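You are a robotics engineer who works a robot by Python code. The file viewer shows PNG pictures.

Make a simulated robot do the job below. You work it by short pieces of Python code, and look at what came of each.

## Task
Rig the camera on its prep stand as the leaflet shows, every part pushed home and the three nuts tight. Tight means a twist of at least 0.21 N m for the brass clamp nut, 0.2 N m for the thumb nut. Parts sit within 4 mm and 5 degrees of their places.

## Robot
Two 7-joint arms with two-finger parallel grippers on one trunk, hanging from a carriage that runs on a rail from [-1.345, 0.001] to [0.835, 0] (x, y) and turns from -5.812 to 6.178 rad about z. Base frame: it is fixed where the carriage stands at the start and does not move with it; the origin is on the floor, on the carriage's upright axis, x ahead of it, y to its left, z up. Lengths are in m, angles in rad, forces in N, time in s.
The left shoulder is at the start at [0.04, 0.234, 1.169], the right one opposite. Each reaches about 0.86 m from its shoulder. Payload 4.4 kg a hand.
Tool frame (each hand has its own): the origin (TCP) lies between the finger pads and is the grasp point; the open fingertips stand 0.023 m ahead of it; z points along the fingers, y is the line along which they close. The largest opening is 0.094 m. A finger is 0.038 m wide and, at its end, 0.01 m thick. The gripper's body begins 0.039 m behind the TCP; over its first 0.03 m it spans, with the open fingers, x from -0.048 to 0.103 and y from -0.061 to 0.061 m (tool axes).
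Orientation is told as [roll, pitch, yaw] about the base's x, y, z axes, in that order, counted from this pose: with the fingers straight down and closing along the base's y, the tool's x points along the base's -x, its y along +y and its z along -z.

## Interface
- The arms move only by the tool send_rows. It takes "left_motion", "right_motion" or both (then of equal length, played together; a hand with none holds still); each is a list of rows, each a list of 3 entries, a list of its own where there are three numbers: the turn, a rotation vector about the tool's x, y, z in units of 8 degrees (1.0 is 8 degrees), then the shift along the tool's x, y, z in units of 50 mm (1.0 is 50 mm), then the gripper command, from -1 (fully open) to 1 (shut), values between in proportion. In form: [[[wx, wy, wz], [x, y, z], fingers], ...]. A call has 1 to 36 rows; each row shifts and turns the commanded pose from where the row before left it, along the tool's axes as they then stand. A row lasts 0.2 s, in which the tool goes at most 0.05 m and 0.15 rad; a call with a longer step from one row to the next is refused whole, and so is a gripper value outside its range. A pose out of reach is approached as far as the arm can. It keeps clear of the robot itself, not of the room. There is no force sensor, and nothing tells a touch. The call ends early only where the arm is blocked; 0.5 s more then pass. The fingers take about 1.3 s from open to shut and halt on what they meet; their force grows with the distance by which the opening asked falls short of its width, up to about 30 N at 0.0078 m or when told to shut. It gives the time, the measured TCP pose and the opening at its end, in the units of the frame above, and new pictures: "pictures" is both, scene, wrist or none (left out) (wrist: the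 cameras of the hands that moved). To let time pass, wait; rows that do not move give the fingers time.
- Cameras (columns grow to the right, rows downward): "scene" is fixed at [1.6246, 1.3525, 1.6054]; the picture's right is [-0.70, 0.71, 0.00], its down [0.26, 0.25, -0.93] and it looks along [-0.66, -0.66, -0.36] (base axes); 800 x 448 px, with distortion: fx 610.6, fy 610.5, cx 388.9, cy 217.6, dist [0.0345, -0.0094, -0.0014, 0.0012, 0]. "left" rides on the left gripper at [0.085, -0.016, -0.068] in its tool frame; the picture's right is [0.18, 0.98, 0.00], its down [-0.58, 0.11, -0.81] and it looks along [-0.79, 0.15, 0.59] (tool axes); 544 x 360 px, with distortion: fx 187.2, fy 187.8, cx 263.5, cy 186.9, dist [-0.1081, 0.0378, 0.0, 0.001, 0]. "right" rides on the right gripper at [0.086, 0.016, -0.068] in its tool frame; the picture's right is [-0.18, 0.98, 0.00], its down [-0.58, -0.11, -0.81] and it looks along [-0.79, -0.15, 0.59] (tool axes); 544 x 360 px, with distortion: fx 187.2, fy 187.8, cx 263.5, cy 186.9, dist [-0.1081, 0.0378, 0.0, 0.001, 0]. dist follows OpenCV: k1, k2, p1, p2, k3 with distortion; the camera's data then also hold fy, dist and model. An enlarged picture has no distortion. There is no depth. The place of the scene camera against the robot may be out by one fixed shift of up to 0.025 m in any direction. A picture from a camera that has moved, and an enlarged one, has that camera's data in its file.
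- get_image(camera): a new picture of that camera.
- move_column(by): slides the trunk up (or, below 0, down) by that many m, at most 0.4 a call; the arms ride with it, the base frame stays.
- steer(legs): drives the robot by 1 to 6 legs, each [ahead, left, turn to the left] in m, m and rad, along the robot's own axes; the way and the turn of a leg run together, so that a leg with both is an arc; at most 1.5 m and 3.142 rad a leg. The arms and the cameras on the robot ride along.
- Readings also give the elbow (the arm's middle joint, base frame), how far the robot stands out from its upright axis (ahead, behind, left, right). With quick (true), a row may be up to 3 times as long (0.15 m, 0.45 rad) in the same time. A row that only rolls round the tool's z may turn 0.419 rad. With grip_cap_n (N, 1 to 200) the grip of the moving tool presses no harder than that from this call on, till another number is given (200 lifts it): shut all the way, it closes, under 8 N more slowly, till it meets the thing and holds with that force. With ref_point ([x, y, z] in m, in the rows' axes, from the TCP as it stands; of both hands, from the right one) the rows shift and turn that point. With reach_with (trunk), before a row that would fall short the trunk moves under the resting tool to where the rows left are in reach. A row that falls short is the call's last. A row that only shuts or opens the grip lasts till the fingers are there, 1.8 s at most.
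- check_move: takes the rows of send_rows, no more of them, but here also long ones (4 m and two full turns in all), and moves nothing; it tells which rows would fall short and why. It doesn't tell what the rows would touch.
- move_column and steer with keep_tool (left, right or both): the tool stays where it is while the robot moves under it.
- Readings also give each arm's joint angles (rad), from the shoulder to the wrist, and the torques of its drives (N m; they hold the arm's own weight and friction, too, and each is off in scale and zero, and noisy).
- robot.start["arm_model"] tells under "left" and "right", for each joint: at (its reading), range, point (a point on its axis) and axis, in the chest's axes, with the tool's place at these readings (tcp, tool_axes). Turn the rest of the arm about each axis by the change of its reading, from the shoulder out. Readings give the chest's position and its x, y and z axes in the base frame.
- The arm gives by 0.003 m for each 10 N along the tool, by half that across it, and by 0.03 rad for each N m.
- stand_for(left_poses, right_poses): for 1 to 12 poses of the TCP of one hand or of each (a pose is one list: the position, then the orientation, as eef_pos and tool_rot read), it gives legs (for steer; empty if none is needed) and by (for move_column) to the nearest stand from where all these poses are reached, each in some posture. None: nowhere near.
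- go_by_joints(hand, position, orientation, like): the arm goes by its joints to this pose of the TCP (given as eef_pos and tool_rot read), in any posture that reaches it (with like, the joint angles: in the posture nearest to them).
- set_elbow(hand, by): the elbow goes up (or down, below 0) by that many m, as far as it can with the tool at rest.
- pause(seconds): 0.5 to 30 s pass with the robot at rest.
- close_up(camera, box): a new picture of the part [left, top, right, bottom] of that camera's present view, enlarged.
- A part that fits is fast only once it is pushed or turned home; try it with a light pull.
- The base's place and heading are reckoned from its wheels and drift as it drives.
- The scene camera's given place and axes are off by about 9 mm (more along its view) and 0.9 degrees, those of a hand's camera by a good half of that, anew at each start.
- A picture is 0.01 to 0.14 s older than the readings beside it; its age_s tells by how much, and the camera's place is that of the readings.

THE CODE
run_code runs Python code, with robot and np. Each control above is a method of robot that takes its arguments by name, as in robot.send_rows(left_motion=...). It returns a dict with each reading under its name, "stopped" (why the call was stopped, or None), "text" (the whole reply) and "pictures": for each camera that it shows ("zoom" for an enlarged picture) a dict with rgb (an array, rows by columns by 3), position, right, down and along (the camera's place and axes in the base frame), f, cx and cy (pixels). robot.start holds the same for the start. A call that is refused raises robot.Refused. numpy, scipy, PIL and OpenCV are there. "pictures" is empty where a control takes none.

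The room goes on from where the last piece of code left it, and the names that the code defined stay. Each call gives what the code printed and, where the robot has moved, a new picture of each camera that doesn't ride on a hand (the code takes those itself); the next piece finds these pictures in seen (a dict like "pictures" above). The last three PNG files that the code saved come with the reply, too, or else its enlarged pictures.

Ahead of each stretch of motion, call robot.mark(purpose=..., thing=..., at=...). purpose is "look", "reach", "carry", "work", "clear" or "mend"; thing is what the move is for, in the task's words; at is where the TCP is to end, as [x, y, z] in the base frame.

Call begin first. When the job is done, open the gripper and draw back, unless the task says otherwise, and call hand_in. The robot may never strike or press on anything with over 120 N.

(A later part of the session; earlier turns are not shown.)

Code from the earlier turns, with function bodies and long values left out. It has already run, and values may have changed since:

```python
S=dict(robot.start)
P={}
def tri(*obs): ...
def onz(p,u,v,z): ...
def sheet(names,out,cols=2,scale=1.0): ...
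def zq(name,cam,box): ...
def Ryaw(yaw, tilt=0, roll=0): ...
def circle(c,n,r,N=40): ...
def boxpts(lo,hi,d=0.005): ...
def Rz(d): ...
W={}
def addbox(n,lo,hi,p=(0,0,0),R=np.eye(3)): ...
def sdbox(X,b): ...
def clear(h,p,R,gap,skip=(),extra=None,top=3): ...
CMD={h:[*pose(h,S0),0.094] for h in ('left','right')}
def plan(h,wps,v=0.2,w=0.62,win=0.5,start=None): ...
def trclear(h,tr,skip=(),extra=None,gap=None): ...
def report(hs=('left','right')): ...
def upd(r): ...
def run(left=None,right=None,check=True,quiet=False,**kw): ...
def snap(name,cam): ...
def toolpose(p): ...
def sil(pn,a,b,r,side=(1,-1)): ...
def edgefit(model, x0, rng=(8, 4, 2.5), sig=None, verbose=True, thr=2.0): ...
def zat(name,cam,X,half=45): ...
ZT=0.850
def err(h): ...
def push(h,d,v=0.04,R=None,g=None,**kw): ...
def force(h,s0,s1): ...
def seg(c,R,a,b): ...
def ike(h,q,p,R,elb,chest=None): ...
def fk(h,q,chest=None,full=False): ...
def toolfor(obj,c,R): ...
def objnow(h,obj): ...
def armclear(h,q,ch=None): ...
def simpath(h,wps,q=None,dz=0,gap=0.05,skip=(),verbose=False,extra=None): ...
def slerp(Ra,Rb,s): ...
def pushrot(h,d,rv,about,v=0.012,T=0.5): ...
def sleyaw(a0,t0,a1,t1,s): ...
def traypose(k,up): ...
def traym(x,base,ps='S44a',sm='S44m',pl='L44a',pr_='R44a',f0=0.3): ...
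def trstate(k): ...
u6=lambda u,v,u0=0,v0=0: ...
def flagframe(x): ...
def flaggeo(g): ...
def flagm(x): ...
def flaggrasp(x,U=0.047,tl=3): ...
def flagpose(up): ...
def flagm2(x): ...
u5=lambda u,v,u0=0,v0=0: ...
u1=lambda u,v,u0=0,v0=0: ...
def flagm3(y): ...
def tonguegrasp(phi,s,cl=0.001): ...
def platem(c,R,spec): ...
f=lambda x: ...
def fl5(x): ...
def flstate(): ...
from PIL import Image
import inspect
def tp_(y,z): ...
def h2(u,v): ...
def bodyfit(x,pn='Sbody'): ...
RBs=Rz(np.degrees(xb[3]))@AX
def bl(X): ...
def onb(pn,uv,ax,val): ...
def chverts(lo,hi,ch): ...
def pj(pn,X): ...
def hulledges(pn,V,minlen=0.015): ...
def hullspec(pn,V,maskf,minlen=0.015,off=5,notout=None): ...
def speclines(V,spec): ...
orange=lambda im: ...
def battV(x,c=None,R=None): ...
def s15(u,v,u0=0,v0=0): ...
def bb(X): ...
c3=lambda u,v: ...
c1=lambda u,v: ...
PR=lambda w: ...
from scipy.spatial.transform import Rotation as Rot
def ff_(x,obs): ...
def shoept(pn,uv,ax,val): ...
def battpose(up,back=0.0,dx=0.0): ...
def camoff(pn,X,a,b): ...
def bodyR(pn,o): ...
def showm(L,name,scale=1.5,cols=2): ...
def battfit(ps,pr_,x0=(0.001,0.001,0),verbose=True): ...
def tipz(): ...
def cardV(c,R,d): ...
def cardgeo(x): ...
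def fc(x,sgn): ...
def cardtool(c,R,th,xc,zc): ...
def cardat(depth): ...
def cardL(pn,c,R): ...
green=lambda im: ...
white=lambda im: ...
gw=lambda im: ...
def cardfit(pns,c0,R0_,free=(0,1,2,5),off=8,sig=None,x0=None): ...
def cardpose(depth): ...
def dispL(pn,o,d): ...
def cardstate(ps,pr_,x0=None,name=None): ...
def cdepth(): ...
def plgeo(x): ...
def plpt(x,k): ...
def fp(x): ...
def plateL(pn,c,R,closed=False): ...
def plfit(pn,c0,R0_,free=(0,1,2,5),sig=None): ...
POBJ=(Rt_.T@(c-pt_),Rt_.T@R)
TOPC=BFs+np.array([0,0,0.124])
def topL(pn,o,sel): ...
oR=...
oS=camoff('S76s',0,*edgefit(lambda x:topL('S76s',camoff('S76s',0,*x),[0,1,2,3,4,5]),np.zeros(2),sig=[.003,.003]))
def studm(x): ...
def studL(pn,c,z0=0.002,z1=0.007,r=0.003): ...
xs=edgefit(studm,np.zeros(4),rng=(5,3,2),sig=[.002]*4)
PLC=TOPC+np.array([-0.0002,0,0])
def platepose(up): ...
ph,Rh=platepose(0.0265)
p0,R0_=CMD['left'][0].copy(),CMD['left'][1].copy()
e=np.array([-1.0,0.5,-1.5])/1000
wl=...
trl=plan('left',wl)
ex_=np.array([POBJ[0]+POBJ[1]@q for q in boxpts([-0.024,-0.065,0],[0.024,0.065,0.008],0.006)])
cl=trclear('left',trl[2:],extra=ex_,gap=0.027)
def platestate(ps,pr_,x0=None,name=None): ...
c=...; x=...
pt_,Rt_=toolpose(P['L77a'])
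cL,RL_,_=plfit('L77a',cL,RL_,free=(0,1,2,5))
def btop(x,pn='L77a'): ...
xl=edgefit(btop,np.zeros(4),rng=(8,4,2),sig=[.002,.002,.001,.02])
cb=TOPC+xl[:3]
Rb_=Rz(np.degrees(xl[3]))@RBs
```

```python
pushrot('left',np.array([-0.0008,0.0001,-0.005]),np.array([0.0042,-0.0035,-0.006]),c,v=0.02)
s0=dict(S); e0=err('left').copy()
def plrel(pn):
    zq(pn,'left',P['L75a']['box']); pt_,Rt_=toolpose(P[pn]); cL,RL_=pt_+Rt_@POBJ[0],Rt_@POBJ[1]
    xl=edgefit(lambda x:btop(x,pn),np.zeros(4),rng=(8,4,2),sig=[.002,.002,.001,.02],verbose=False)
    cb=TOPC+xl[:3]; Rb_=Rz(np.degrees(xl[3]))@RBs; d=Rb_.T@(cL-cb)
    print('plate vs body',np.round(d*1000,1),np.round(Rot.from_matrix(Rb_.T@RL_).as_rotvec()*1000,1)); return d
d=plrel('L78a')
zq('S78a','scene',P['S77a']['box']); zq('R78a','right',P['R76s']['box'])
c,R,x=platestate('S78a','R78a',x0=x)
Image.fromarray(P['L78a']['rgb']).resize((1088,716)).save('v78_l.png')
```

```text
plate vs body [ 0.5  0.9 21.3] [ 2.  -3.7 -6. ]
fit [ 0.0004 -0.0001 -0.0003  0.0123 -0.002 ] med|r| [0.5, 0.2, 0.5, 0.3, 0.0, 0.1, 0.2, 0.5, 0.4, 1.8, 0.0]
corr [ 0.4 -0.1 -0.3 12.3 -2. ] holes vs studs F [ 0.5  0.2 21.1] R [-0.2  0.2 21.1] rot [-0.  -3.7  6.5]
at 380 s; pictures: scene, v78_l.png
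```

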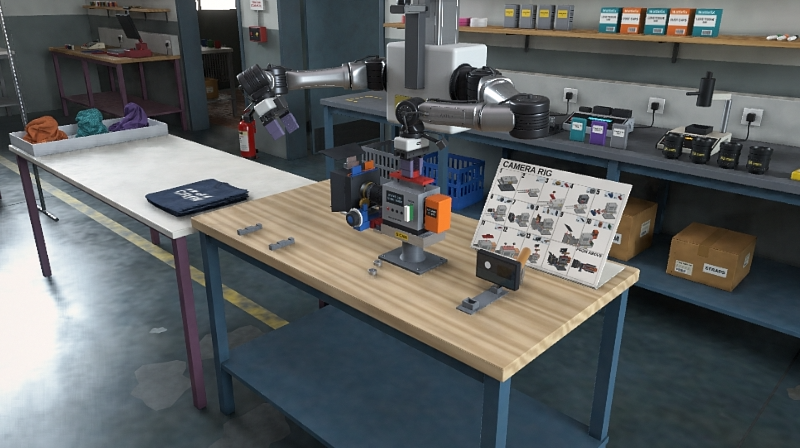

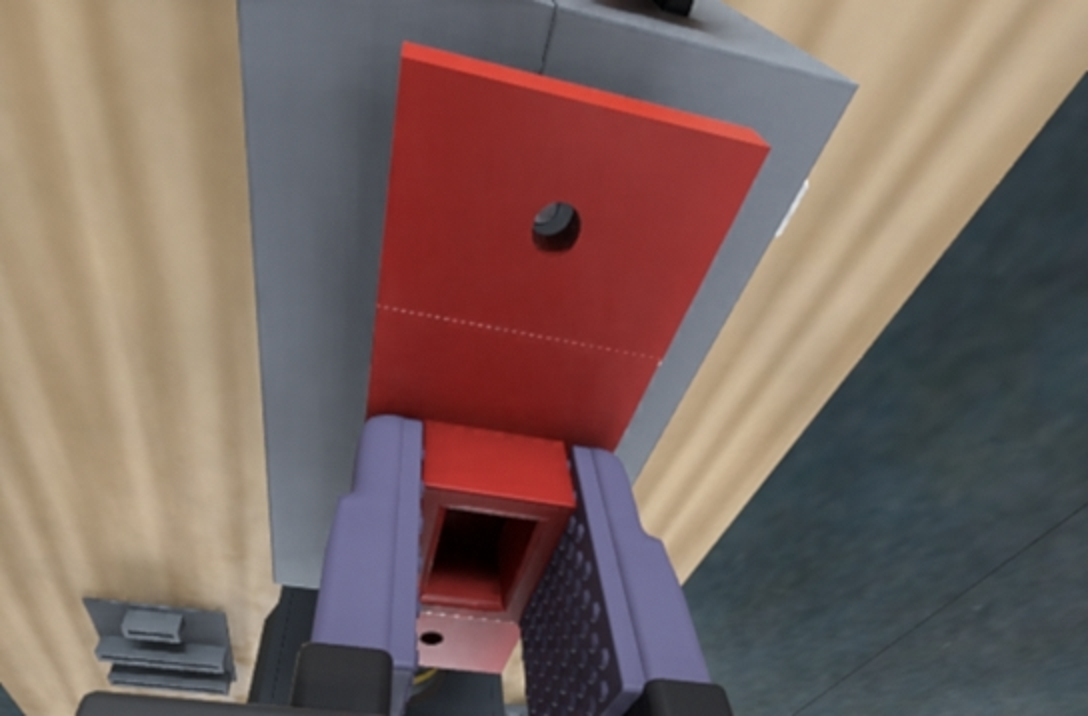

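```python
push('left',np.array([-0.0003,-0.0005,-0.0065]),v=0.02); F=force('left',s0,S); print(F,err('left')-e0)
d=plrel('L78b')
if d[2]<0.0162 and F[2]>-4:
    push('left',np.array([0,0,-d[2]+0.001]),v=0.03); F=force('left',s0,S); print(F,err('left')-e0)
    d=plrel('L78c')
    if F[2]>-4:
        robot.mark(purpose='work',thing='top plate',at=list(platepose(0)[0]))
        push('left',np.array([0,0,-0.003]),v=0.015); F=force('left',s0,S); print(F,err('left')-e0)
        d=plrel('L78d')
zq('S78b','scene',P['S77a']['box']); zq('R78b','right',P['R76s']['box'])
sheet(['S78b','R78b'],'v78_b',cols=1,scale=1.5)
```

```text
push [-0.3 -0.5 -6.5] lag change [ 0.  -0.6 -1.1] pos [0.3655 0.2244 1.1337] gap 0.0266 tq [12.16, 1.01, 6.14, 0.41, 0.0, 0.01, 0.19]
[ 1.4 -0.   0.8 -0.   0.2 -0.1] [ 0.0229 -0.6417 -1.1167]
plate vs body [-0.3 -0.3 14.6] [ 2.3 -3.5 -4.7]
push [  0.    0.  -13.6] lag change [-0.4 -0.6  0.8] pos [0.3651 0.2238 1.1209] gap 0.0266 tq [12.3, 0.86, 6.02, 1.41, 0.04, 0.04, 0.21]
[-0.7 -0.6  1.2  0.  -0.  -0.1] [-0.4135 -1.2544 -0.3383]
plate vs body [-0.2 -1.6  0.1] [ 1.8 -3.2 -9.6]
push [ 0.  0. -3.] lag change [0.4 0.5 3. ] pos [0.3655 0.2243 1.1209] gap 0.0266 tq [10.13, 0.37, 4.85, 0.92, 0.05, 0.03, 0.46]
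[-0.3 -1.7 -4.1  0.2  0.   0.1] [-0.0266 -0.734   2.6955]
plate vs body [ 0.1 -1.2 -0.2] [-0.5 -1.5 -9.3]
at 383 s; pictures: scene, v78_b.png
```

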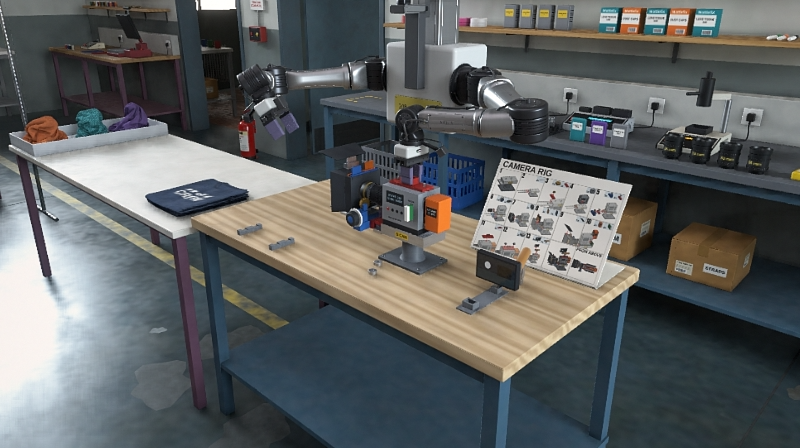

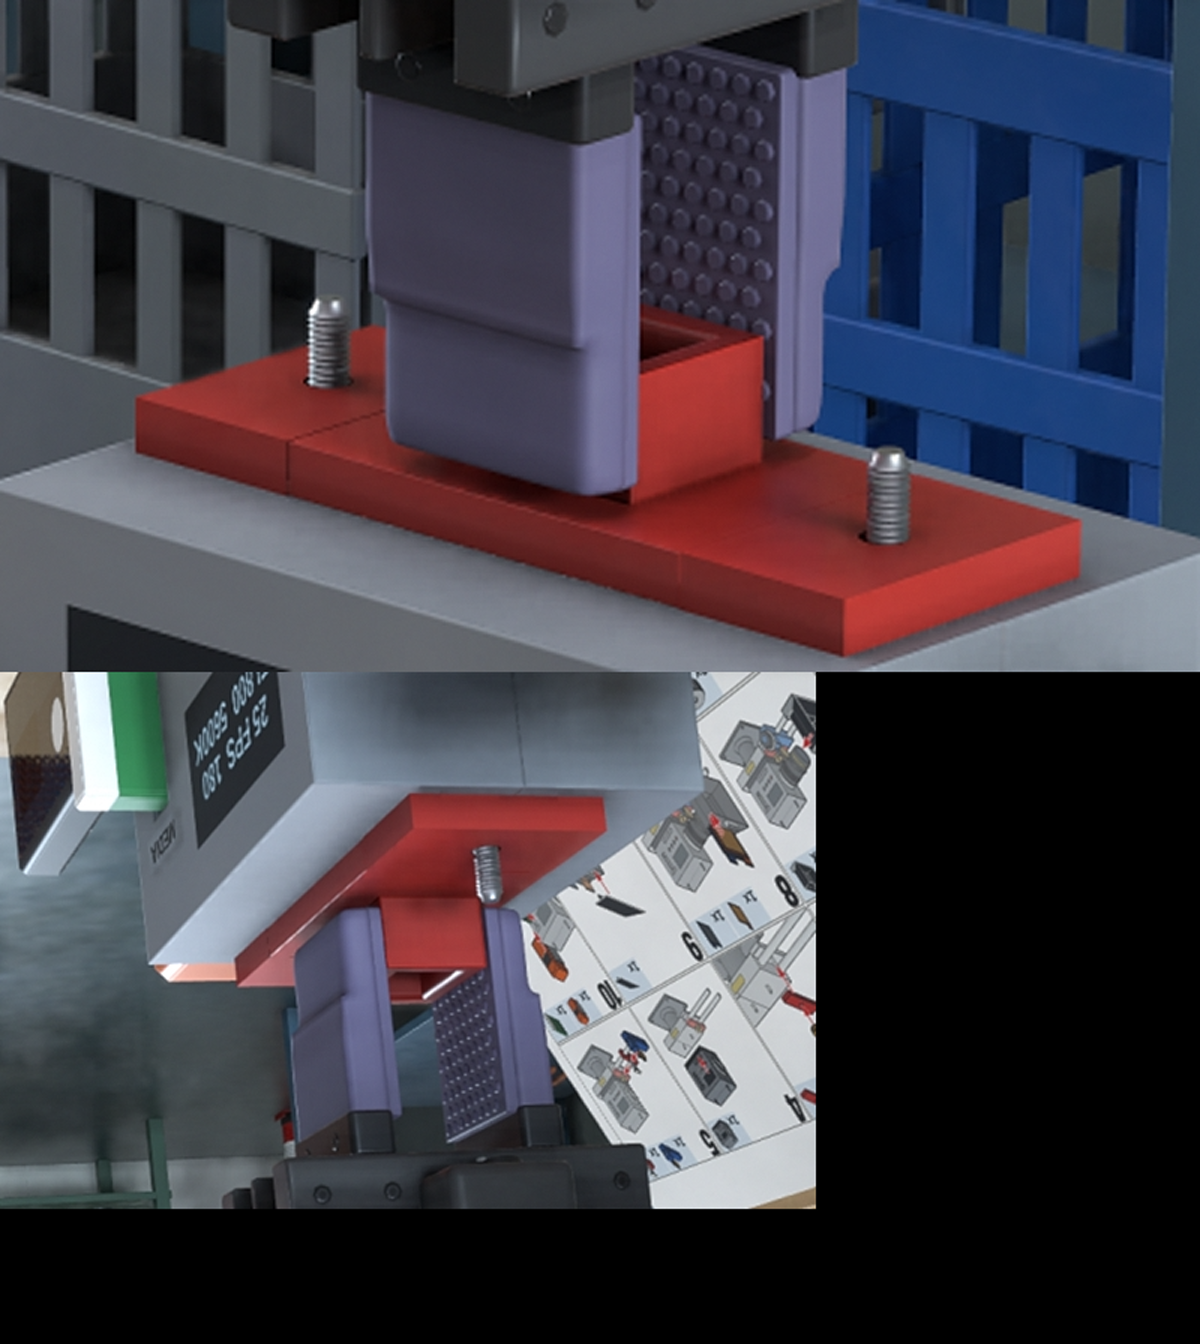

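```python
addbox('plate',[-0.024,-0.065,0],[0.024,0.065,0.008],p=PLC,R=RBs); addbox('psock',[-0.013,-0.0172,0.008],[0.013,0.0172,0.0261],p=PLC,R=RBs)
Xn=np.array([0.487,0.208,0.858])
zat('S79n','scene',Xn,half=20); zat('R79n','right',Xn,half=26)
for n in ('S79n','R79n'):
    im=Image.fromarray(P[n]['rgb']); im.resize((im.size[0]*2,im.size[1]*2),Image.LANCZOS).save('v79_%s.png'%n)
for k in ('slab','foot','post','wheel','wheel2','ff','ff2','ff3','ff4','ff5','ledge','card'):
    lo,hi,p_,R_=W[k]; print(k,np.round(p_+R_@lo,3),np.round(p_+R_@hi,3))
```

```text
slab [0.316 0.15  0.93 ] [0.416 0.32  0.962]
foot [0.298 0.15  0.85 ] [0.432 0.32  0.859]
post [0.335 0.205 0.85 ] [0.397 0.267 0.93 ]
wheel [0.45  0.049 0.943] [0.454 0.107 1.001]
wheel2 [0.45  0.056 0.95 ] [0.474 0.101 0.995]
ff [0.322 0.061 0.932] [0.45  0.095 0.957]
ff2 [0.416 0.061 0.932] [0.45  0.095 0.991]
ff3 [0.392 0.071 0.989] [0.43  0.081 1.027]
ff4 [0.446 0.074 0.97 ] [0.463 0.082 0.979]
ff5 [0.41  0.08  0.989] [0.428 0.09  1.012]
ledge [0.316 0.115 0.926] [0.416 0.15  0.937]
card [0.365 0.264 1.006] [0.436 0.276 1.05 ]
at 383 s; pictures: v79_S79n.png, v79_R79n.png
```

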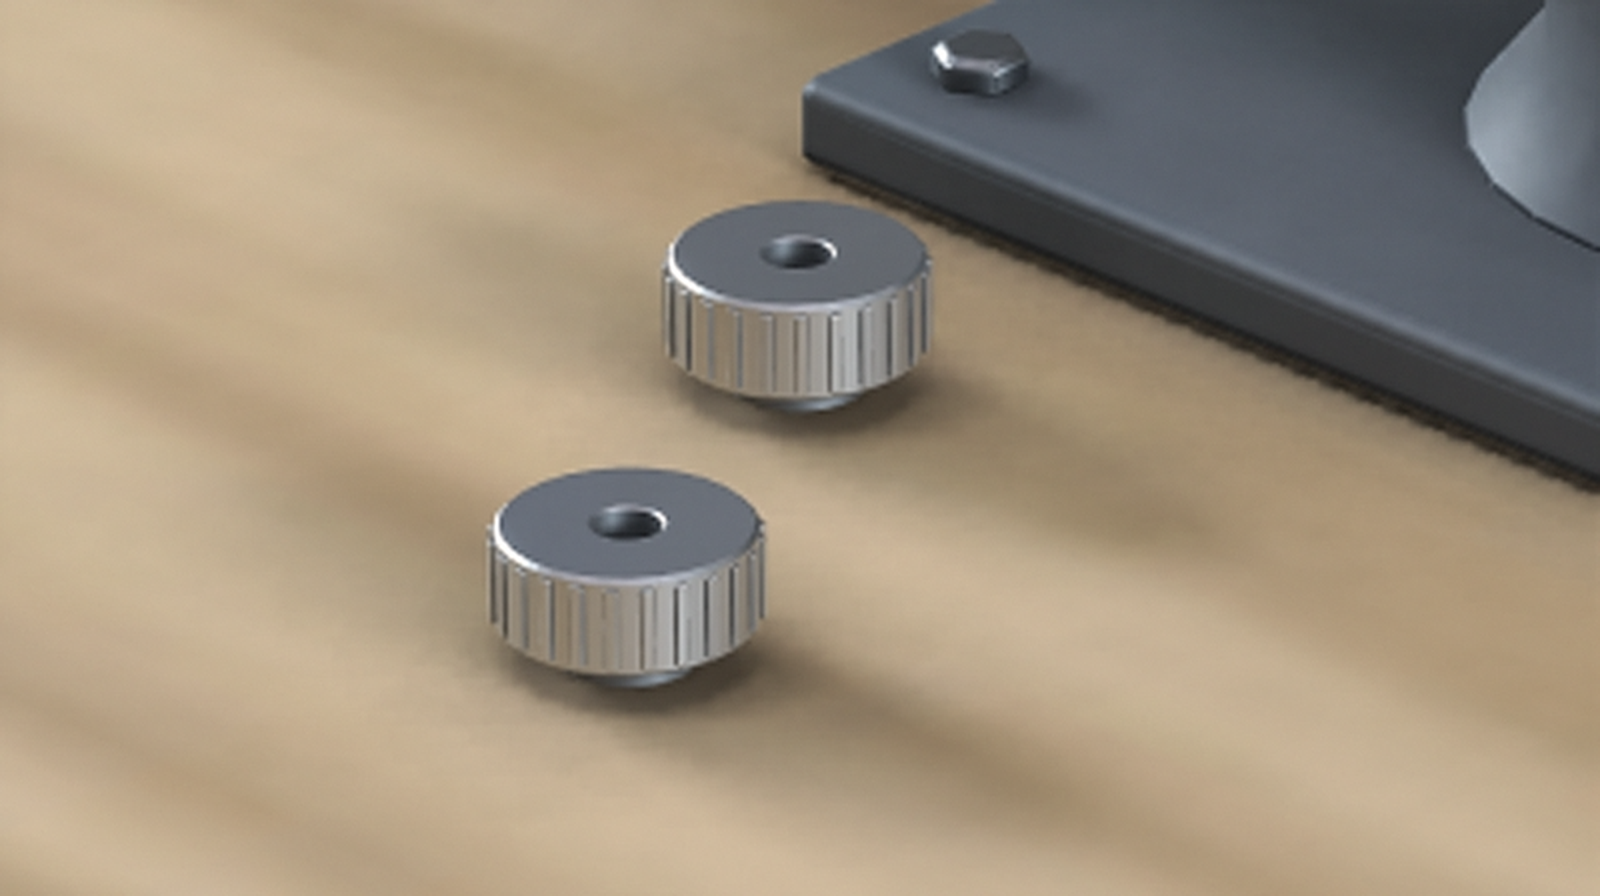

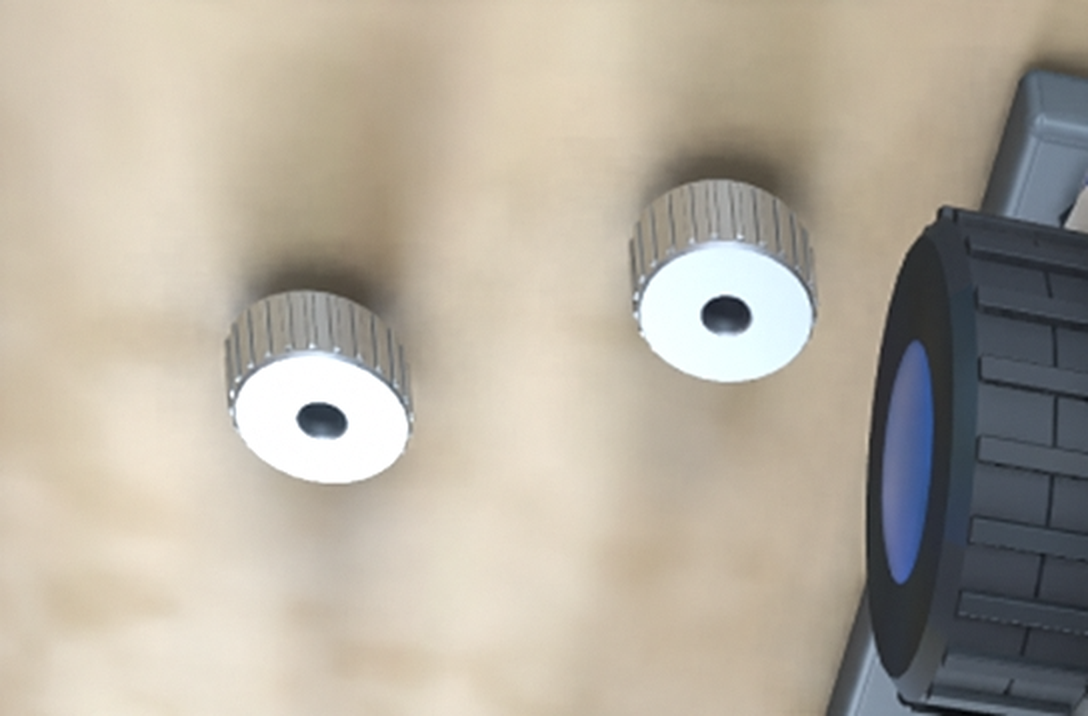

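```python
NA,eA=tri((P['S79n'],*h2(628,523)),(P['R79n'],*h2(322,421)),(P['L69n'],*s15(556,373)))
NB,eB=tri((P['S79n'],*h2(799,252)),(P['R79n'],*h2(726,315)),(P['L69n'],*s15(143,243)))
print(NA,eA,NB,eB)
sc=np.linalg.norm(NA-P['S79n']['position'])/P['S79n']['f']/2*1000
print('dia',(767-487)*sc,'hole',(665-589)*sc,'wheel h',(675-580)*sc/np.cos(np.radians(25)))
print(onz(P['S79n'],*h2(632,688),0.85)-NA)
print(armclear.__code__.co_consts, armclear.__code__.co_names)
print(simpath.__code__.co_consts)
```

```text
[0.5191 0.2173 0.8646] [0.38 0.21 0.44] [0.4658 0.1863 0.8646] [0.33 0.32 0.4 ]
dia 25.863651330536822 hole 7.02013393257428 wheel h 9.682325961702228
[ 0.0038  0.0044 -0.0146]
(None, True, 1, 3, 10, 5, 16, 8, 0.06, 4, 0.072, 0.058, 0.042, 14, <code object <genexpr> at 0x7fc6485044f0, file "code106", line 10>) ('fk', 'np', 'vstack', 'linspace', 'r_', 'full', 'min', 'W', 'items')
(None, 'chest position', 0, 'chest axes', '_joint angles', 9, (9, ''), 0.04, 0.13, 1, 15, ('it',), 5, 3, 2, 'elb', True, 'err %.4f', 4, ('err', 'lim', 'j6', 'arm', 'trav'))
at 383 s; pictures: none, as the robot has not moved
```

```python
NA[2]=NB[2]=ZT
addbox('nutA',[-.013,-.013,0],[.013,.013,.0145],p=NA); addbox('nutB',[-.013,-.013,0],[.013,.013,.0145],p=NB)
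def nutgrasp(N,az,tl,off=None,clr=0.002):
    "tl>0: hand leans toward az (camera lowered). off: nut's place along tool x at the wheel's mid height"
    R=Ryaw(az-180,-tl); a=np.radians(tl)
    off=(0.010 if tl>8 else 0.0) if off is None else off
    # lowest finger corner at clr above nut bottom
    mid=N+np.array([0,0,0.009])
    # tool z-coordinate of mid: zt ; corner = mid + (0.019-off)*x + (0.023-zt)*z
    zt=0.023-((0.009-clr)-(0.019-off)*np.sin(a))/np.cos(a)
    return mid-off*R[:,0]-zt*R[:,2],R,zt
qn=np.array(S['left_joint angles'])
for nm,N in (('nutA',NA),('nutB',NB)):
  for dz in (0,0.1,0.2):
    row=[]
    for az in (-30,0,30,60):
        for tl in (0,10,20,30):
            pg,Rg,zt=nutgrasp(N,az,tl)
            q,inf=simpath('left',[(np.array([0.50,0.22,1.17]),sleyaw(90,0,az,-tl,0.7)),(pg+np.array([0.02,0,0.1]),Rg),(pg,Rg)],q=qn,dz=dz)
            ch=clear('left',pg,Rg,0.04,skip=('table','nutA','nutB'))[0]
            row.append('%d/%d:%d,%d%s'%(az,tl,inf['arm'][0]*1000,ch[0],'' if inf['err']<1e-3 and inf['lim']>0.05 else 'X'))
    print(nm,dz,' '.join(row))
print([np.round(nutgrasp(NB,0,tl)[2]*1000,1) for tl in (0,10,20,30)])
```

```text
nutA 0 -30/0:-14,44 -30/10:-9,46 -30/20:-5,47 -30/30:-6,50 0/0:-18,43 0/10:-10,56 0/20:-4,58 0/30:-6,61 30/0:-18,43 30/10:-10,46 30/20:-1,47 30/30:-3,50 60/0:-19,43 60/10:-11,46 60/20:-10,47 60/30:-12,49
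nutA 0.1 -30/0:-1,44 -30/10:8,46 -30/20:17,47X -30/30:14,50X 0/0:-8,43 0/10:1,56 0/20:8,58 0/30:7,61 30/0:-10,43 30/10:-3,46 30/20:2,47 30/30:3,50 60/0:-11,43 60/10:-9,46 60/20:-3,47 60/30:0,49
nutA 0.2 -30/0:1,44X -30/10:7,46X -30/20:11,47X -30/30:17,50X 0/0:-2,43 0/10:5,56X 0/20:14,58X 0/30:22,61X 30/0:-4,43 30/10:4,46 30/20:9,47X 30/30:16,50X 60/0:-4,43 60/10:1,46 60/20:0,47X 60/30:-4,49X
nutB 0 -30/0:-43,0 -30/10:-33,-1 -30/20:-24,3 -30/30:-20,7 0/0:-45,0 0/10:-36,2 0/20:-27,7 0/30:-23,14 30/0:-45,0 30/10:-40,-1 30/20:-29,3 30/30:-19,7 60/0:-46,-5 60/10:-42,-2 60/20:-31,1 60/30:-33,3
nutB 0.1 -30/0:-32,0 -30/10:-21,-1 -30/20:-10,3 -30/30:-5,7 0/0:-35,0 0/10:-24,2 0/20:-13,7 0/30:-7,14 30/0:-36,0 30/10:-28,-1 30/20:-21,3 30/30:-19,7 60/0:-37,-5 60/10:-33,-2 60/20:-33,1 60/30:-24,3
nutB 0.2 -30/0:-25,0 -30/10:-16,-1 -30/20:-6,3X -30/30:-9,7X 0/0:-30,0 0/10:-19,2 0/20:-7,7 0/30:-1,14X 30/0:-31,0 30/10:-23,-1 30/20:-13,3 30/30:-7,7X 60/0:-32,-5 60/10:-29,-2 60/20:-23,1 60/30:-24,3
[np.float64(16.0), np.float64(17.5), np.float64(18.8), np.float64(20.1)]
at 383 s; pictures: none, as the robot has not moved
```

```python
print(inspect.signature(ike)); 
def chest_at(z): return (np.array([S['chest position'][0],S['chest position'][1],z]),np.array(S['chest axes']).T if False else None)
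import dis,io
buf=io.StringIO(); dis.dis(simpath,file=buf); t_=buf.getvalue(); print(t_[:2600])
o=fk('left',qn,full=True); print(type(o),len(o),[np.array(z).shape for z in o])
print([ (j['range']) for j in robot.start['arm_model']['left']['joints']] if 'joints' in robot.start['arm_model']['left'] else robot.start['arm_model']['left'].keys())
```

```text
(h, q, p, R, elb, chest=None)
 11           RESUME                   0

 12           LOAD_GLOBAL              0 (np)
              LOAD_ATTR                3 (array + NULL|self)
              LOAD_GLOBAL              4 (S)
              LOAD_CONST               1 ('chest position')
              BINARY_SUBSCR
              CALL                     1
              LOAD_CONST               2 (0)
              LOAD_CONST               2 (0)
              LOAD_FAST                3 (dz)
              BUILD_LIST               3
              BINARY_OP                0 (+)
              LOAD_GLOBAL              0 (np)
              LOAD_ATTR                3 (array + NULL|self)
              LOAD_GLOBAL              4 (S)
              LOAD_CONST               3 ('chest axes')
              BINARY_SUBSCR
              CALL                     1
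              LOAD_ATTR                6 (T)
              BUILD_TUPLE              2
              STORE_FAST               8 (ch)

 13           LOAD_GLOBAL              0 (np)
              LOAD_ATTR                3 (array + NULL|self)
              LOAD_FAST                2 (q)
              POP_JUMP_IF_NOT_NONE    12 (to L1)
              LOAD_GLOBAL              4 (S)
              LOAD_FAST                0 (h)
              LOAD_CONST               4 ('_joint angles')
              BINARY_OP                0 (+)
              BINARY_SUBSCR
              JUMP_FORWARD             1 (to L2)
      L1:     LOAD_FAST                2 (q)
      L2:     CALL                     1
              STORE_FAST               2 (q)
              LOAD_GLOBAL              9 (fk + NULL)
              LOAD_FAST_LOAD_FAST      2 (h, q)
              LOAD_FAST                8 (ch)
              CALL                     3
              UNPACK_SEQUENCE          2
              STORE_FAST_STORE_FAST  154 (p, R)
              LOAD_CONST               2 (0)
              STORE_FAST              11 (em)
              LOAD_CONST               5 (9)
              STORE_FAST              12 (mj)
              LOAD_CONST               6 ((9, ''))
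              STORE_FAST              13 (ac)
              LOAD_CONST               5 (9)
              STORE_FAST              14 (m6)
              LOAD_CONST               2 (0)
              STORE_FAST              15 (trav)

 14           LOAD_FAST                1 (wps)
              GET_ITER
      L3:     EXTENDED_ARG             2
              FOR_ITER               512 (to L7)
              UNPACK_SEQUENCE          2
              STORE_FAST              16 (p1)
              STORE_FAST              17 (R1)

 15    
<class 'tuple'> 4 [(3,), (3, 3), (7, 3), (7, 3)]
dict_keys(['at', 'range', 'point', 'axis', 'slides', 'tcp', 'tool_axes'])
at 383 s; pictures: none, as the robot has not moved
```

```python
RNG={h:np.array(robot.start['arm_model'][h]['range']) for h in ('left','right')}
print(RNG['left'].T)
def chat(z): return (np.array([S['chest position'][0],S['chest position'][1],z]),np.array(S['chest axes']).T)
def jac(h,q,ch):
    p,R,pts,axs=fk(h,q,ch,full=True); return p,R,np.vstack([np.cross(axs,p-pts).T,axs.T])
def solve(h,q,p,R,ch,it=30):
    q=q.copy()
    for i in range(it):
        p0,R0_,J=jac(h,q,ch); e=np.r_[p-p0,Rot.from_matrix(R@R0_.T).as_rotvec()]
        if np.abs(e).max()<1e-5: break
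        dq=J.T@np.linalg.solve(J@J.T+1e-5*np.eye(6),e); q+=dq*min(1,0.4/np.abs(dq).max())
    return q,np.abs(e).max()
def swivel(h,q,p,R,ch,n=14,st=0.15):
    q,e=solve(h,q,p,R,ch,60)
    if e>1e-3: return []
    out=[q]
    for sg in (1,-1):
        qq=q.copy(); prev=None
        for i in range(n):
            J=jac(h,qq,ch)[2]; v=np.linalg.svd(J)[2][-1]
            if prev is None: v=v*np.sign(v[2])*sg
            elif v@prev<0: v=-v
            prev=v; qq,e=solve(h,qq+st*v,p,R,ch,10)
            if e>1e-3: break
            out.append(qq)
    return [x for x in out if np.all(x>RNG[h][:,0]+0.08) and np.all(x<RNG[h][:,1]-0.08)]
import time; t0=time.time()
res={}
for nm,N in (('nutB',NB),('nutA',NA)):
  for zc_ in (1.33,1.42,1.50):
    row=[]
    for az in (-20,10,40):
        for tl in ((20,30,40) if nm=='nutB' else (0,15,30)):
            pg,Rg,zt=nutgrasp(N,az,tl); ch=chat(zc_)
            qs=swivel('left',np.array([1.0,0.65,-1.8,1.3,1.3,-1.1,-2.2]),pg,Rg,ch)
            if qs:
                cs=[armclear('left',q,ch)[0] for q in qs]; i=int(np.argmax(cs)); res[(nm,zc_,az,tl)]=(qs[i],cs[i])
                row.append('%d/%d:%d'%(az,tl,cs[i]*1000))
            else: row.append('%d/%d:X'%(az,tl))
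    print(nm,zc_,' '.join(row))
print(time.time()-t0)
```

```text
[[-1.1519 -0.4014 -2.5656  0.0349 -2.8623 -2.0071 -3.002 ]
 [ 2.9671  2.5656  2.5656  2.5133  2.8623  2.0071  3.002 ]]
nutB 1.33 -20/20:22 -20/30:33 -20/40:29 10/20:22 10/30:32 10/40:32 40/20:12 40/30:18 40/40:20
nutB 1.42 -20/20:19 -20/30:27 -20/40:5 10/20:19 10/30:27 10/40:21 40/20:12 40/30:20 40/40:17
nutB 1.5 -20/20:12 -20/30:X -20/40:X 10/20:13 10/30:8 10/40:X 40/20:9 40/30:9 40/40:X
nutA 1.33 -20/0:20 -20/15:42 -20/30:44 10/0:22 10/15:42 10/30:43 40/0:20 40/15:33 40/30:42
nutA 1.42 -20/0:22 -20/15:38 -20/30:X 10/0:24 10/15:39 10/30:34 40/0:23 40/15:35 40/30:36
nutA 1.5 -20/0:16 -20/15:X -20/30:X 10/0:18 10/15:24 10/30:X 40/0:17 40/15:24 40/30:X
5.395693063735962
at 383 s; pictures: none, as the robot has not moved
```

```python
ch=chat(1.329)
for key in (('nutA',0,0),('nutB',10,30),('nutB',5,25)):
    N={'nutA':NA,'nutB':NB}[key[0]]; pg,Rg,zt=nutgrasp(N,key[1],key[2])
    qs=swivel('left',np.array([1.0,0.65,-1.8,1.3,1.3,-1.1,-2.2]),pg,Rg,ch)
    qs.sort(key=lambda q:q[2])
    print(key,np.round(pg,4))
    for q in qs[:9]:
        print('  ',np.round(q,2),'elb',np.round(fk('left',q,ch,full=True)[2][3],3),'%.0f %s'%(armclear('left',q,ch)[0]*1000,armclear('left',q,ch)[1]))
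```

```text
('nutA', 0, 0) [0.5191 0.2173 0.875 ]
   [ 1.54  0.43 -2.47  1.47  1.65 -0.66 -2.12] elb [0.388 0.372 1.293] 24 body
   [ 1.49  0.47 -2.38  1.47  1.58 -0.72 -2.12] elb [0.38  0.386 1.281] 19 body
   [ 1.45  0.51 -2.28  1.47  1.51 -0.79 -2.12] elb [0.372 0.398 1.267] 14 body
   [ 1.39  0.55 -2.18  1.47  1.45 -0.86 -2.13] elb [0.364 0.408 1.252] 8 body
   [ 1.33  0.58 -2.08  1.47  1.4  -0.92 -2.14] elb [0.355 0.417 1.237] 1 body
   [ 1.27  0.61 -1.98  1.47  1.34 -0.99 -2.16] elb [0.346 0.424 1.222] -5 body
   [ 1.21  0.63 -1.87  1.47  1.29 -1.05 -2.17] elb [0.337 0.429 1.207] -11 body
   [ 1.14  0.64 -1.76  1.47  1.24 -1.11 -2.19] elb [0.328 0.433 1.191] -17 body
   [ 1.08  0.65 -1.66  1.47  1.19 -1.17 -2.22] elb [0.318 0.435 1.176] -22 body
('nutB', 10, 30) [0.4672 0.1866 0.8814]
   [ 1.49  0.34 -2.47  1.31  2.33 -1.   -2.45] elb [0.396 0.342 1.275] 32 body
   [ 1.45  0.38 -2.38  1.31  2.24 -1.05 -2.4 ] elb [0.39  0.354 1.265] 27 body
   [ 1.41  0.42 -2.29  1.31  2.16 -1.09 -2.37] elb [0.384 0.364 1.253] 22 body
   [ 1.37  0.45 -2.2   1.31  2.07 -1.14 -2.33] elb [0.377 0.374 1.241] 16 body
   [ 1.32  0.48 -2.1   1.31  1.99 -1.2  -2.3 ] elb [0.37  0.382 1.228] 8 body
   [ 1.27  0.5  -2.01  1.31  1.91 -1.25 -2.28] elb [0.362 0.389 1.215] 1 body
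   [ 1.21  0.52 -1.91  1.31  1.84 -1.31 -2.26] elb [0.354 0.395 1.201] -7 body
   [ 1.16  0.54 -1.8   1.31  1.77 -1.36 -2.25] elb [0.346 0.399 1.187] -15 body
   [ 1.1   0.54 -1.7   1.31  1.7  -1.42 -2.24] elb [0.338 0.402 1.173] -22 body
('nutB', 5, 25) [0.465  0.1862 0.8809]
   [ 1.51  0.34 -2.48  1.38  2.21 -0.93 -2.42] elb [0.397 0.342 1.284] 29 body
   [ 1.48  0.38 -2.4   1.38  2.13 -0.98 -2.37] elb [0.391 0.355 1.273] 25 body
   [ 1.44  0.42 -2.31  1.38  2.04 -1.03 -2.34] elb [0.385 0.367 1.261] 20 body
   [ 1.39  0.46 -2.22  1.38  1.96 -1.09 -2.31] elb [0.378 0.377 1.248] 14 body
   [ 1.34  0.49 -2.12  1.38  1.88 -1.14 -2.29] elb [0.37  0.386 1.235] 7 body
   [ 1.29  0.51 -2.02  1.38  1.81 -1.2  -2.27] elb [0.362 0.394 1.221] 0 body
   [ 1.23  0.53 -1.92  1.38  1.74 -1.26 -2.25] elb [0.354 0.4   1.206] -7 body
   [ 1.17  0.55 -1.82  1.38  1.67 -1.32 -2.25] elb [0.345 0.404 1.191] -16 body
   [ 1.11  0.56 -1.72  1.38  1.6  -1.38 -2.24] elb [0.337 0.407 1.177] -24 body
at 383 s; pictures: none, as the robot has not moved
```

```python
azA=110
pGA,RGA,zt=nutgrasp(NA,azA,0)
pl,Rl=CMD['left'][0].copy(),CMD['left'][1].copy()
hov=pGA+np.array([0.003,0,0.17])
wl=[dict(p=pl+np.array([0,0,0.045]),R=Rl,g=0.04,v=0.12),dict(p=np.array([0.46,0.22,1.16]),R=slerp(Rl,RGA,0.6),g=0.045),dict(p=hov,R=RGA,g=0.045)]
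q,inf=simpath('left',PR(wl),verbose=True); print(inf)
qs=swivel('left',q,hov,RGA,ch,st=0.1); qs.sort(key=lambda q:q[2])
for qq in qs[:8]:
    q2,inf=simpath('left',[(pGA,RGA)],q=qq)
    print(np.round(qq,2),'elb z %.3f'%fk('left',qq,ch,full=True)[2][3][2],'->',np.round(q2,2),inf['arm'])
trl=plan('left',wl); print(trclear('left',trl[2:]))
print(clear('left',pGA,RGA,0.045,skip=('nutA',)))
```

```text
[0.366 0.224 1.165] [ 1.55  1.01 -1.57  2.36  1.55 -1.57 -0.22] elb [0.27 0.53 1.33] err 0.0000 (np.float64(0.1711727016750475), 'leaflet')
[0.46 0.22 1.16] [ 1.54  0.89 -1.57  2.04  1.54 -1.56 -0.21] elb [0.3  0.5  1.33] err 0.0000 (np.float64(0.17218478954965247), 'leaflet')
[0.522 0.217 1.045] [ 1.35  0.76 -1.63  1.75  1.38 -1.4  -0.22] elb [0.32 0.47 1.27] err 0.0000 (np.float64(0.10009302697670788), 'body')
{'err': 0.0, 'lim': 0.15, 'j6': 1.4, 'arm': (0.1, 'body'), 'trav': 1.8}
[ 1.93  0.52 -2.48  1.75  1.82 -0.82 -0.24] elb z 1.423 -> [ 1.45  0.5  -2.31  1.46  1.53 -0.77 -0.2 ] (0.016, 'body')
[ 1.9   0.55 -2.43  1.75  1.78 -0.87 -0.22] elb z 1.412 -> [ 1.43  0.51 -2.27  1.46  1.51 -0.79 -0.2 ] (0.014, 'body')
[ 1.86  0.59 -2.37  1.75  1.74 -0.92 -0.21] elb z 1.401 -> [ 1.41  0.53 -2.23  1.46  1.48 -0.82 -0.21] (0.011, 'body')
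[ 1.82  0.61 -2.3   1.75  1.7  -0.97 -0.2 ] elb z 1.389 -> [ 1.39  0.54 -2.19  1.46  1.46 -0.85 -0.21] (0.009, 'body')
[ 1.78  0.64 -2.24  1.75  1.66 -1.01 -0.2 ] elb z 1.377 -> [ 1.36  0.56 -2.15  1.46  1.43 -0.87 -0.21] (0.006, 'body')
[ 1.74  0.67 -2.18  1.75  1.63 -1.06 -0.19] elb z 1.365 -> [ 1.34  0.57 -2.11  1.46  1.41 -0.9  -0.22] (0.003, 'body')
[ 1.7   0.69 -2.11  1.75  1.59 -1.11 -0.19] elb z 1.353 -> [ 1.32  0.58 -2.06  1.46  1.39 -0.93 -0.23] (0.001, 'body')
[ 1.65  0.71 -2.04  1.75  1.56 -1.15 -0.19] elb z 1.340 -> [ 1.3   0.59 -2.03  1.46  1.37 -0.95 -0.23] (-0.001, 'body')
[(20.0, 'psock', 0, [-0.014, -0.021, 0.023]), (34.6, 'body', 3, [0.019, -0.032, 0.023]), (38.1, 'bstudF', 0, [-0.019, -0.016, 0.023]), (38.1, 'plate', 0, [-0.019, -0.026, 0.023])]
[(2.5, 'table', [-0.019, 0.022, 0.023]), (11.7, 'nutB', [-0.005, -0.032, 0.013]), (29.7, 'slab', [0.109, -0.039, -0.072])]
at 383 s; pictures: none, as the robot has not moved
```

```python
qn=np.array(S['left_joint angles']); p_,R_,pts_,axs_=fk('left',qn,ch,full=True); print(np.round(pts_,3)); print(np.round(axs_,2))
wc=pts_[5]; el=pts_[3]
zat('S80w','scene',wc*0.7+el*0.3,half=75); zat('R80w','right',wc*0.8+el*0.2+np.array([0,0,-0.03]),half=110)
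L=[]
for pn in ('S80w','R80w'):
    d=wc-P[pn]['position']; d/=np.linalg.norm(d)
    L+=[(pn,circle(wc,d,0.058)),(pn,circle(wc,d,0.045)),(pn,np.array([wc,el]))]+[(pn,np.array(l)) for l in sil(pn,wc,el,0.042)]
showm(L,'v80_arm',cols=1,scale=1.6)
```

```text
[[0.04  0.161 1.329]
 [0.04  0.234 1.329]
 [0.099 0.329 1.322]
 [0.264 0.534 1.3  ]
 [0.317 0.44  1.29 ]
 [0.365 0.224 1.278]
 [0.365 0.224 1.223]]
[[ 0.   -1.   -0.  ]
 [ 0.13 -0.    0.99]
 [-0.53 -0.85  0.07]
 [-0.16  0.02 -0.99]
 [-0.22  0.97  0.05]
 [-0.98 -0.22 -0.  ]
 [-0.   -0.    1.  ]]
at 383 s; pictures: v80_arm.png
```

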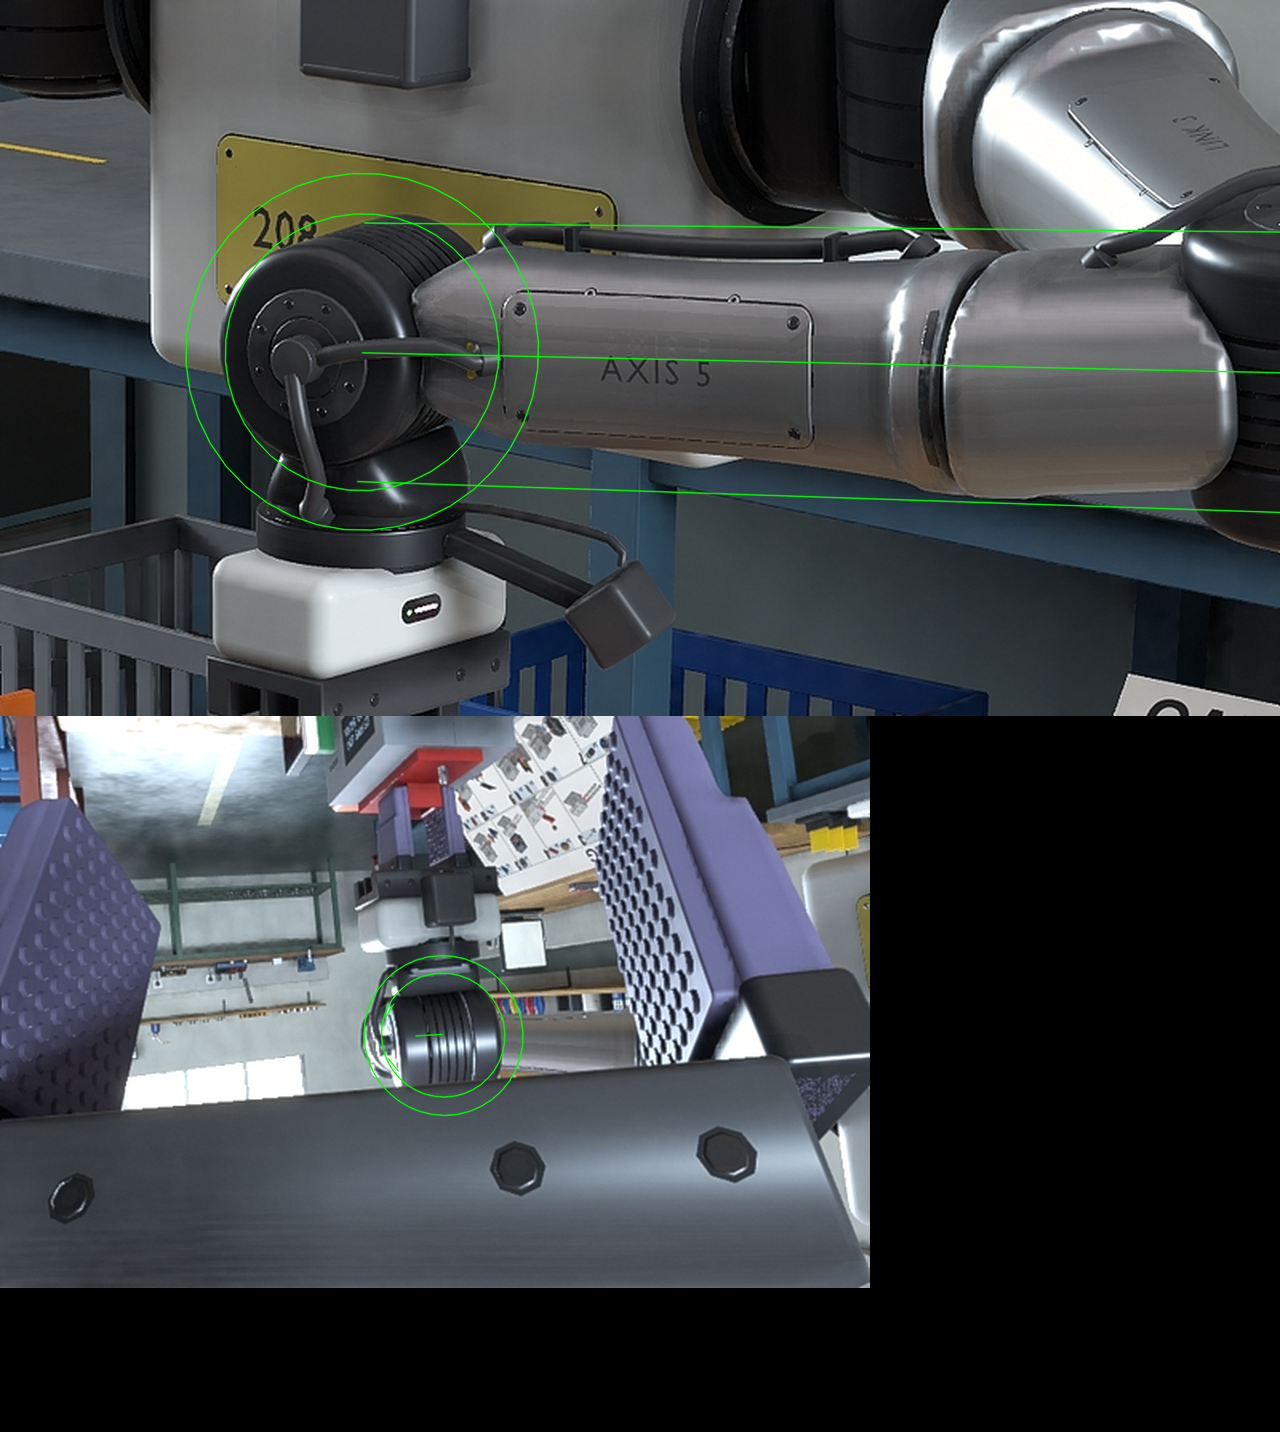

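```python
def arm2(h,q,ch=None):
    ch=ch or chat(S['chest position'][2]); pts=fk(h,q,ch,full=True)[2]; wc=pts[5]; a=pts[4]; el=pts[3]
    X=np.vstack([wc[None],np.linspace(wc,a,16),np.linspace(a,el,6)]); rr=np.r_[0.058,np.full(16,0.043),np.full(6,0.055)]
    return min((float((sdbox(X,b)-rr).min()),k) for k,b in W.items() if k not in ('table',))
print(arm2('left',qn))
azA=80; pGA,RGA,zt=nutgrasp(NA,azA,0); hov=pGA+np.array([0.003,0,0.16])
robot.mark(purpose='clear',thing='top plate',at=[0.366,0.225,1.17])
pl,Rl=CMD['left'][0].copy(),CMD['left'][1].copy(); pl2=pl+np.array([0,0,0.0025])
run(left=[(pl2,Rl,0.0)]+[(pl2,Rl,0.04)]*3,quiet=True); print(S['left_finger_gap'])
wl=[dict(p=pl2+np.array([0,0,0.04]),R=Rl,g=0.04,v=0.12),dict(p=np.array([0.47,0.22,1.155]),R=slerp(Rl,RGA,0.6),g=0.044),dict(p=hov,R=RGA,g=0.044)]
trl=plan('left',wl); cl=trclear('left',trl[1:]); print(cl)
robot.mark(purpose='reach',thing='thumb nut',at=list(pGA))
run(left=trl)
z0=S['left_elbow'][2]
r=robot.set_elbow(hand='left',by=round(1.395-z0,3)); upd(r); print(r['stopped']); report(('left',))
q2,inf=simpath('left',[(pGA,RGA)]); print(np.round(q2,2),inf,arm2('left',q2))
snap('L81','left'); zq('S81p','scene',P['S77a']['box'])
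Image.fromarray(P['S81p']['rgb']).save('v81_p.png')
```

```text
(0.11205051812534822, 'psock')
0.0404
[(7.3, 'psock', 0, [0.014, -0.02, 0.023]), (21.3, 'plate', 0, [-0.019, -0.025, 0.023]), (29.6, 'body', 0, [-0.019, -0.03, 0.023]), (34.1, 'bstudF', 0, [-0.019, -0.02, 0.023])]
t 387.3 rows 11
left p [0.5216 0.2181 1.0334] err mm [-0.5  0.8 -1.6] rot mrad [1.8 4.8 6.3] gap 0.0434 
   q [1.323, 0.757, -1.627, 1.73, 1.356, -1.382, -0.742] tq [17.28, 2.13, 7.08, 1.76, -0.03, 0.06, 0.25] elb [0.3244, 0.468, 1.2627]
None
left p [0.5211 0.2181 1.0334] err mm [-1.   0.8 -1.6] rot mrad [0.2 1.  7.3] gap 0.0434 
   q [1.831, 0.578, -2.375, 1.737, 1.719, -0.895, -0.723] tq [17.8, -0.62, 5.59, -1.94, 0.06, -0.14, 0.17] elb [0.3591, 0.4206, 1.3948]
[ 1.43  0.52 -2.26  1.46  1.5  -0.8  -0.73] {'err': 0.0, 'lim': 0.22, 'j6': 0.8, 'arm': (0.013, 'body'), 'trav': 1.2} (0.023902916543165426, 'card')
at 389 s; pictures: scene, L81.png, v81_p.png
```

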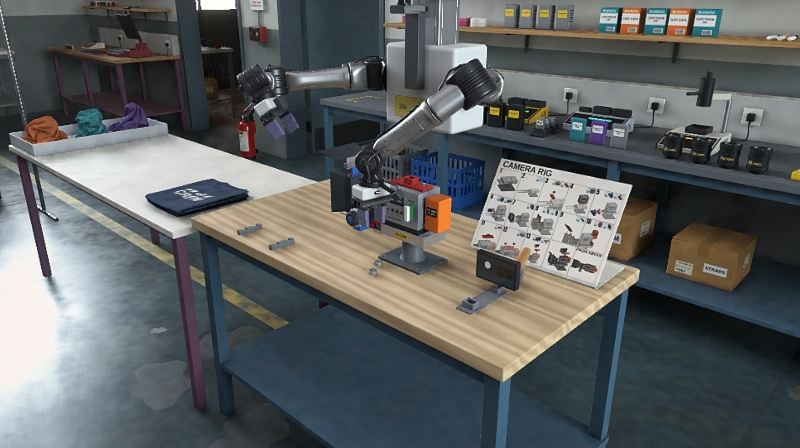

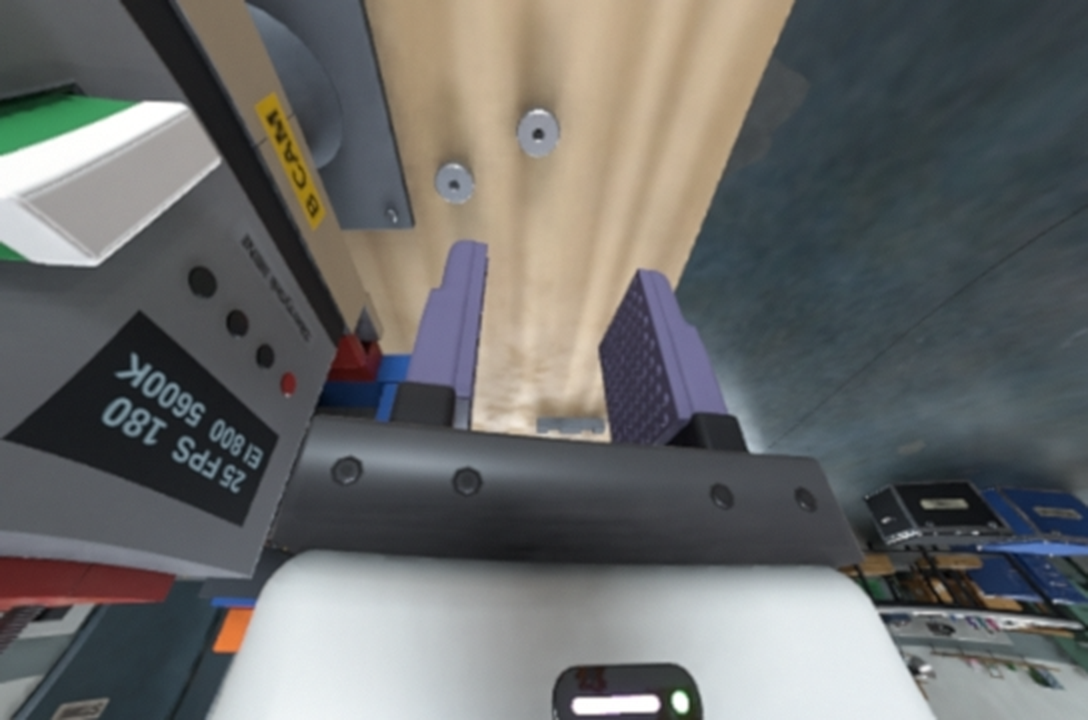

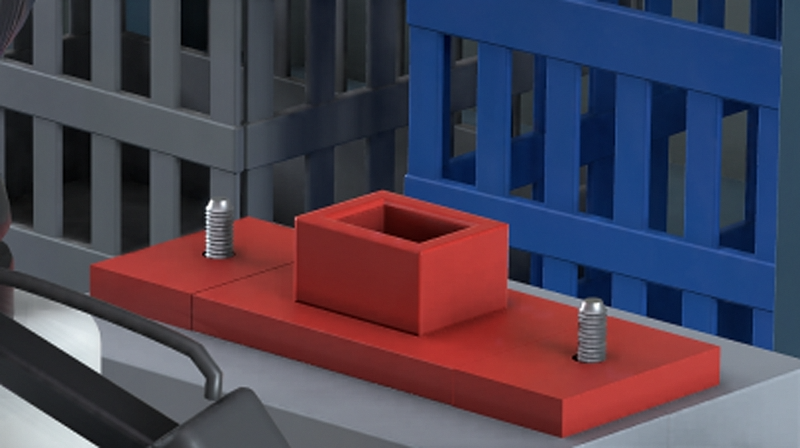

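```python
def nutm(pn,c,n=np.array([0,0,1.]),hole=True):
    return [(pn,circle(c+n*0.0142,n,0.0033,N=16))]
def nutloc(pn,N,half=30):
    zat(pn,'left',N+np.array([0,0,0.0142]),half=half)
    x=edgefit(lambda x:nutm(pn,N+np.r_[x,0]),np.zeros(2),rng=(10,5,3),sig=[.003,.003],verbose=False); return N+np.r_[x,0]
a=nutloc('L81a',NA); b=nutloc('L81b',NB); print(np.round((a-NA)*1000,1),np.round((b-NB)*1000,1))
e=err('left')/1000
wl=[dict(p=pGA-e+np.array([0,0,0.04]),R=RGA,g=0.044,v=0.14)]
run(left=plan('left',wl))
qn=np.array(S['left_joint angles']); q2,inf=simpath('left',[(pGA,RGA)]); print(arm2('left',qn),np.round(q2,2),arm2('left',q2))
a=nutloc('L81c',NA,45); print(np.round((a-NA)*1000,1))
showm(nutm('L81c',a),'v81_n',scale=1.5)
```

```text
[ 0.3 -1.1  0. ] [ 0.  -1.2  0. ]
t 391.0 rows 7
left p [0.5173 0.2167 0.9147] err mm [-2.3  0.3 -2. ] rot mrad [0.7 3.9 5.3] gap 0.0434 
   q [1.456, 0.588, -2.164, 1.559, 1.463, -0.918, -0.705] tq [18.23, 1.4, 5.44, 0.43, -0.04, 0.02, 0.28] elb [0.3606, 0.4255, 1.2774]
(0.03947611672570271, 'body') [ 1.37  0.56 -2.15  1.47  1.43 -0.88 -0.73] (0.019652911346514312, 'card')
[-0.7 -0.5  0. ]
at 391 s; pictures: scene, v81_n.png
```

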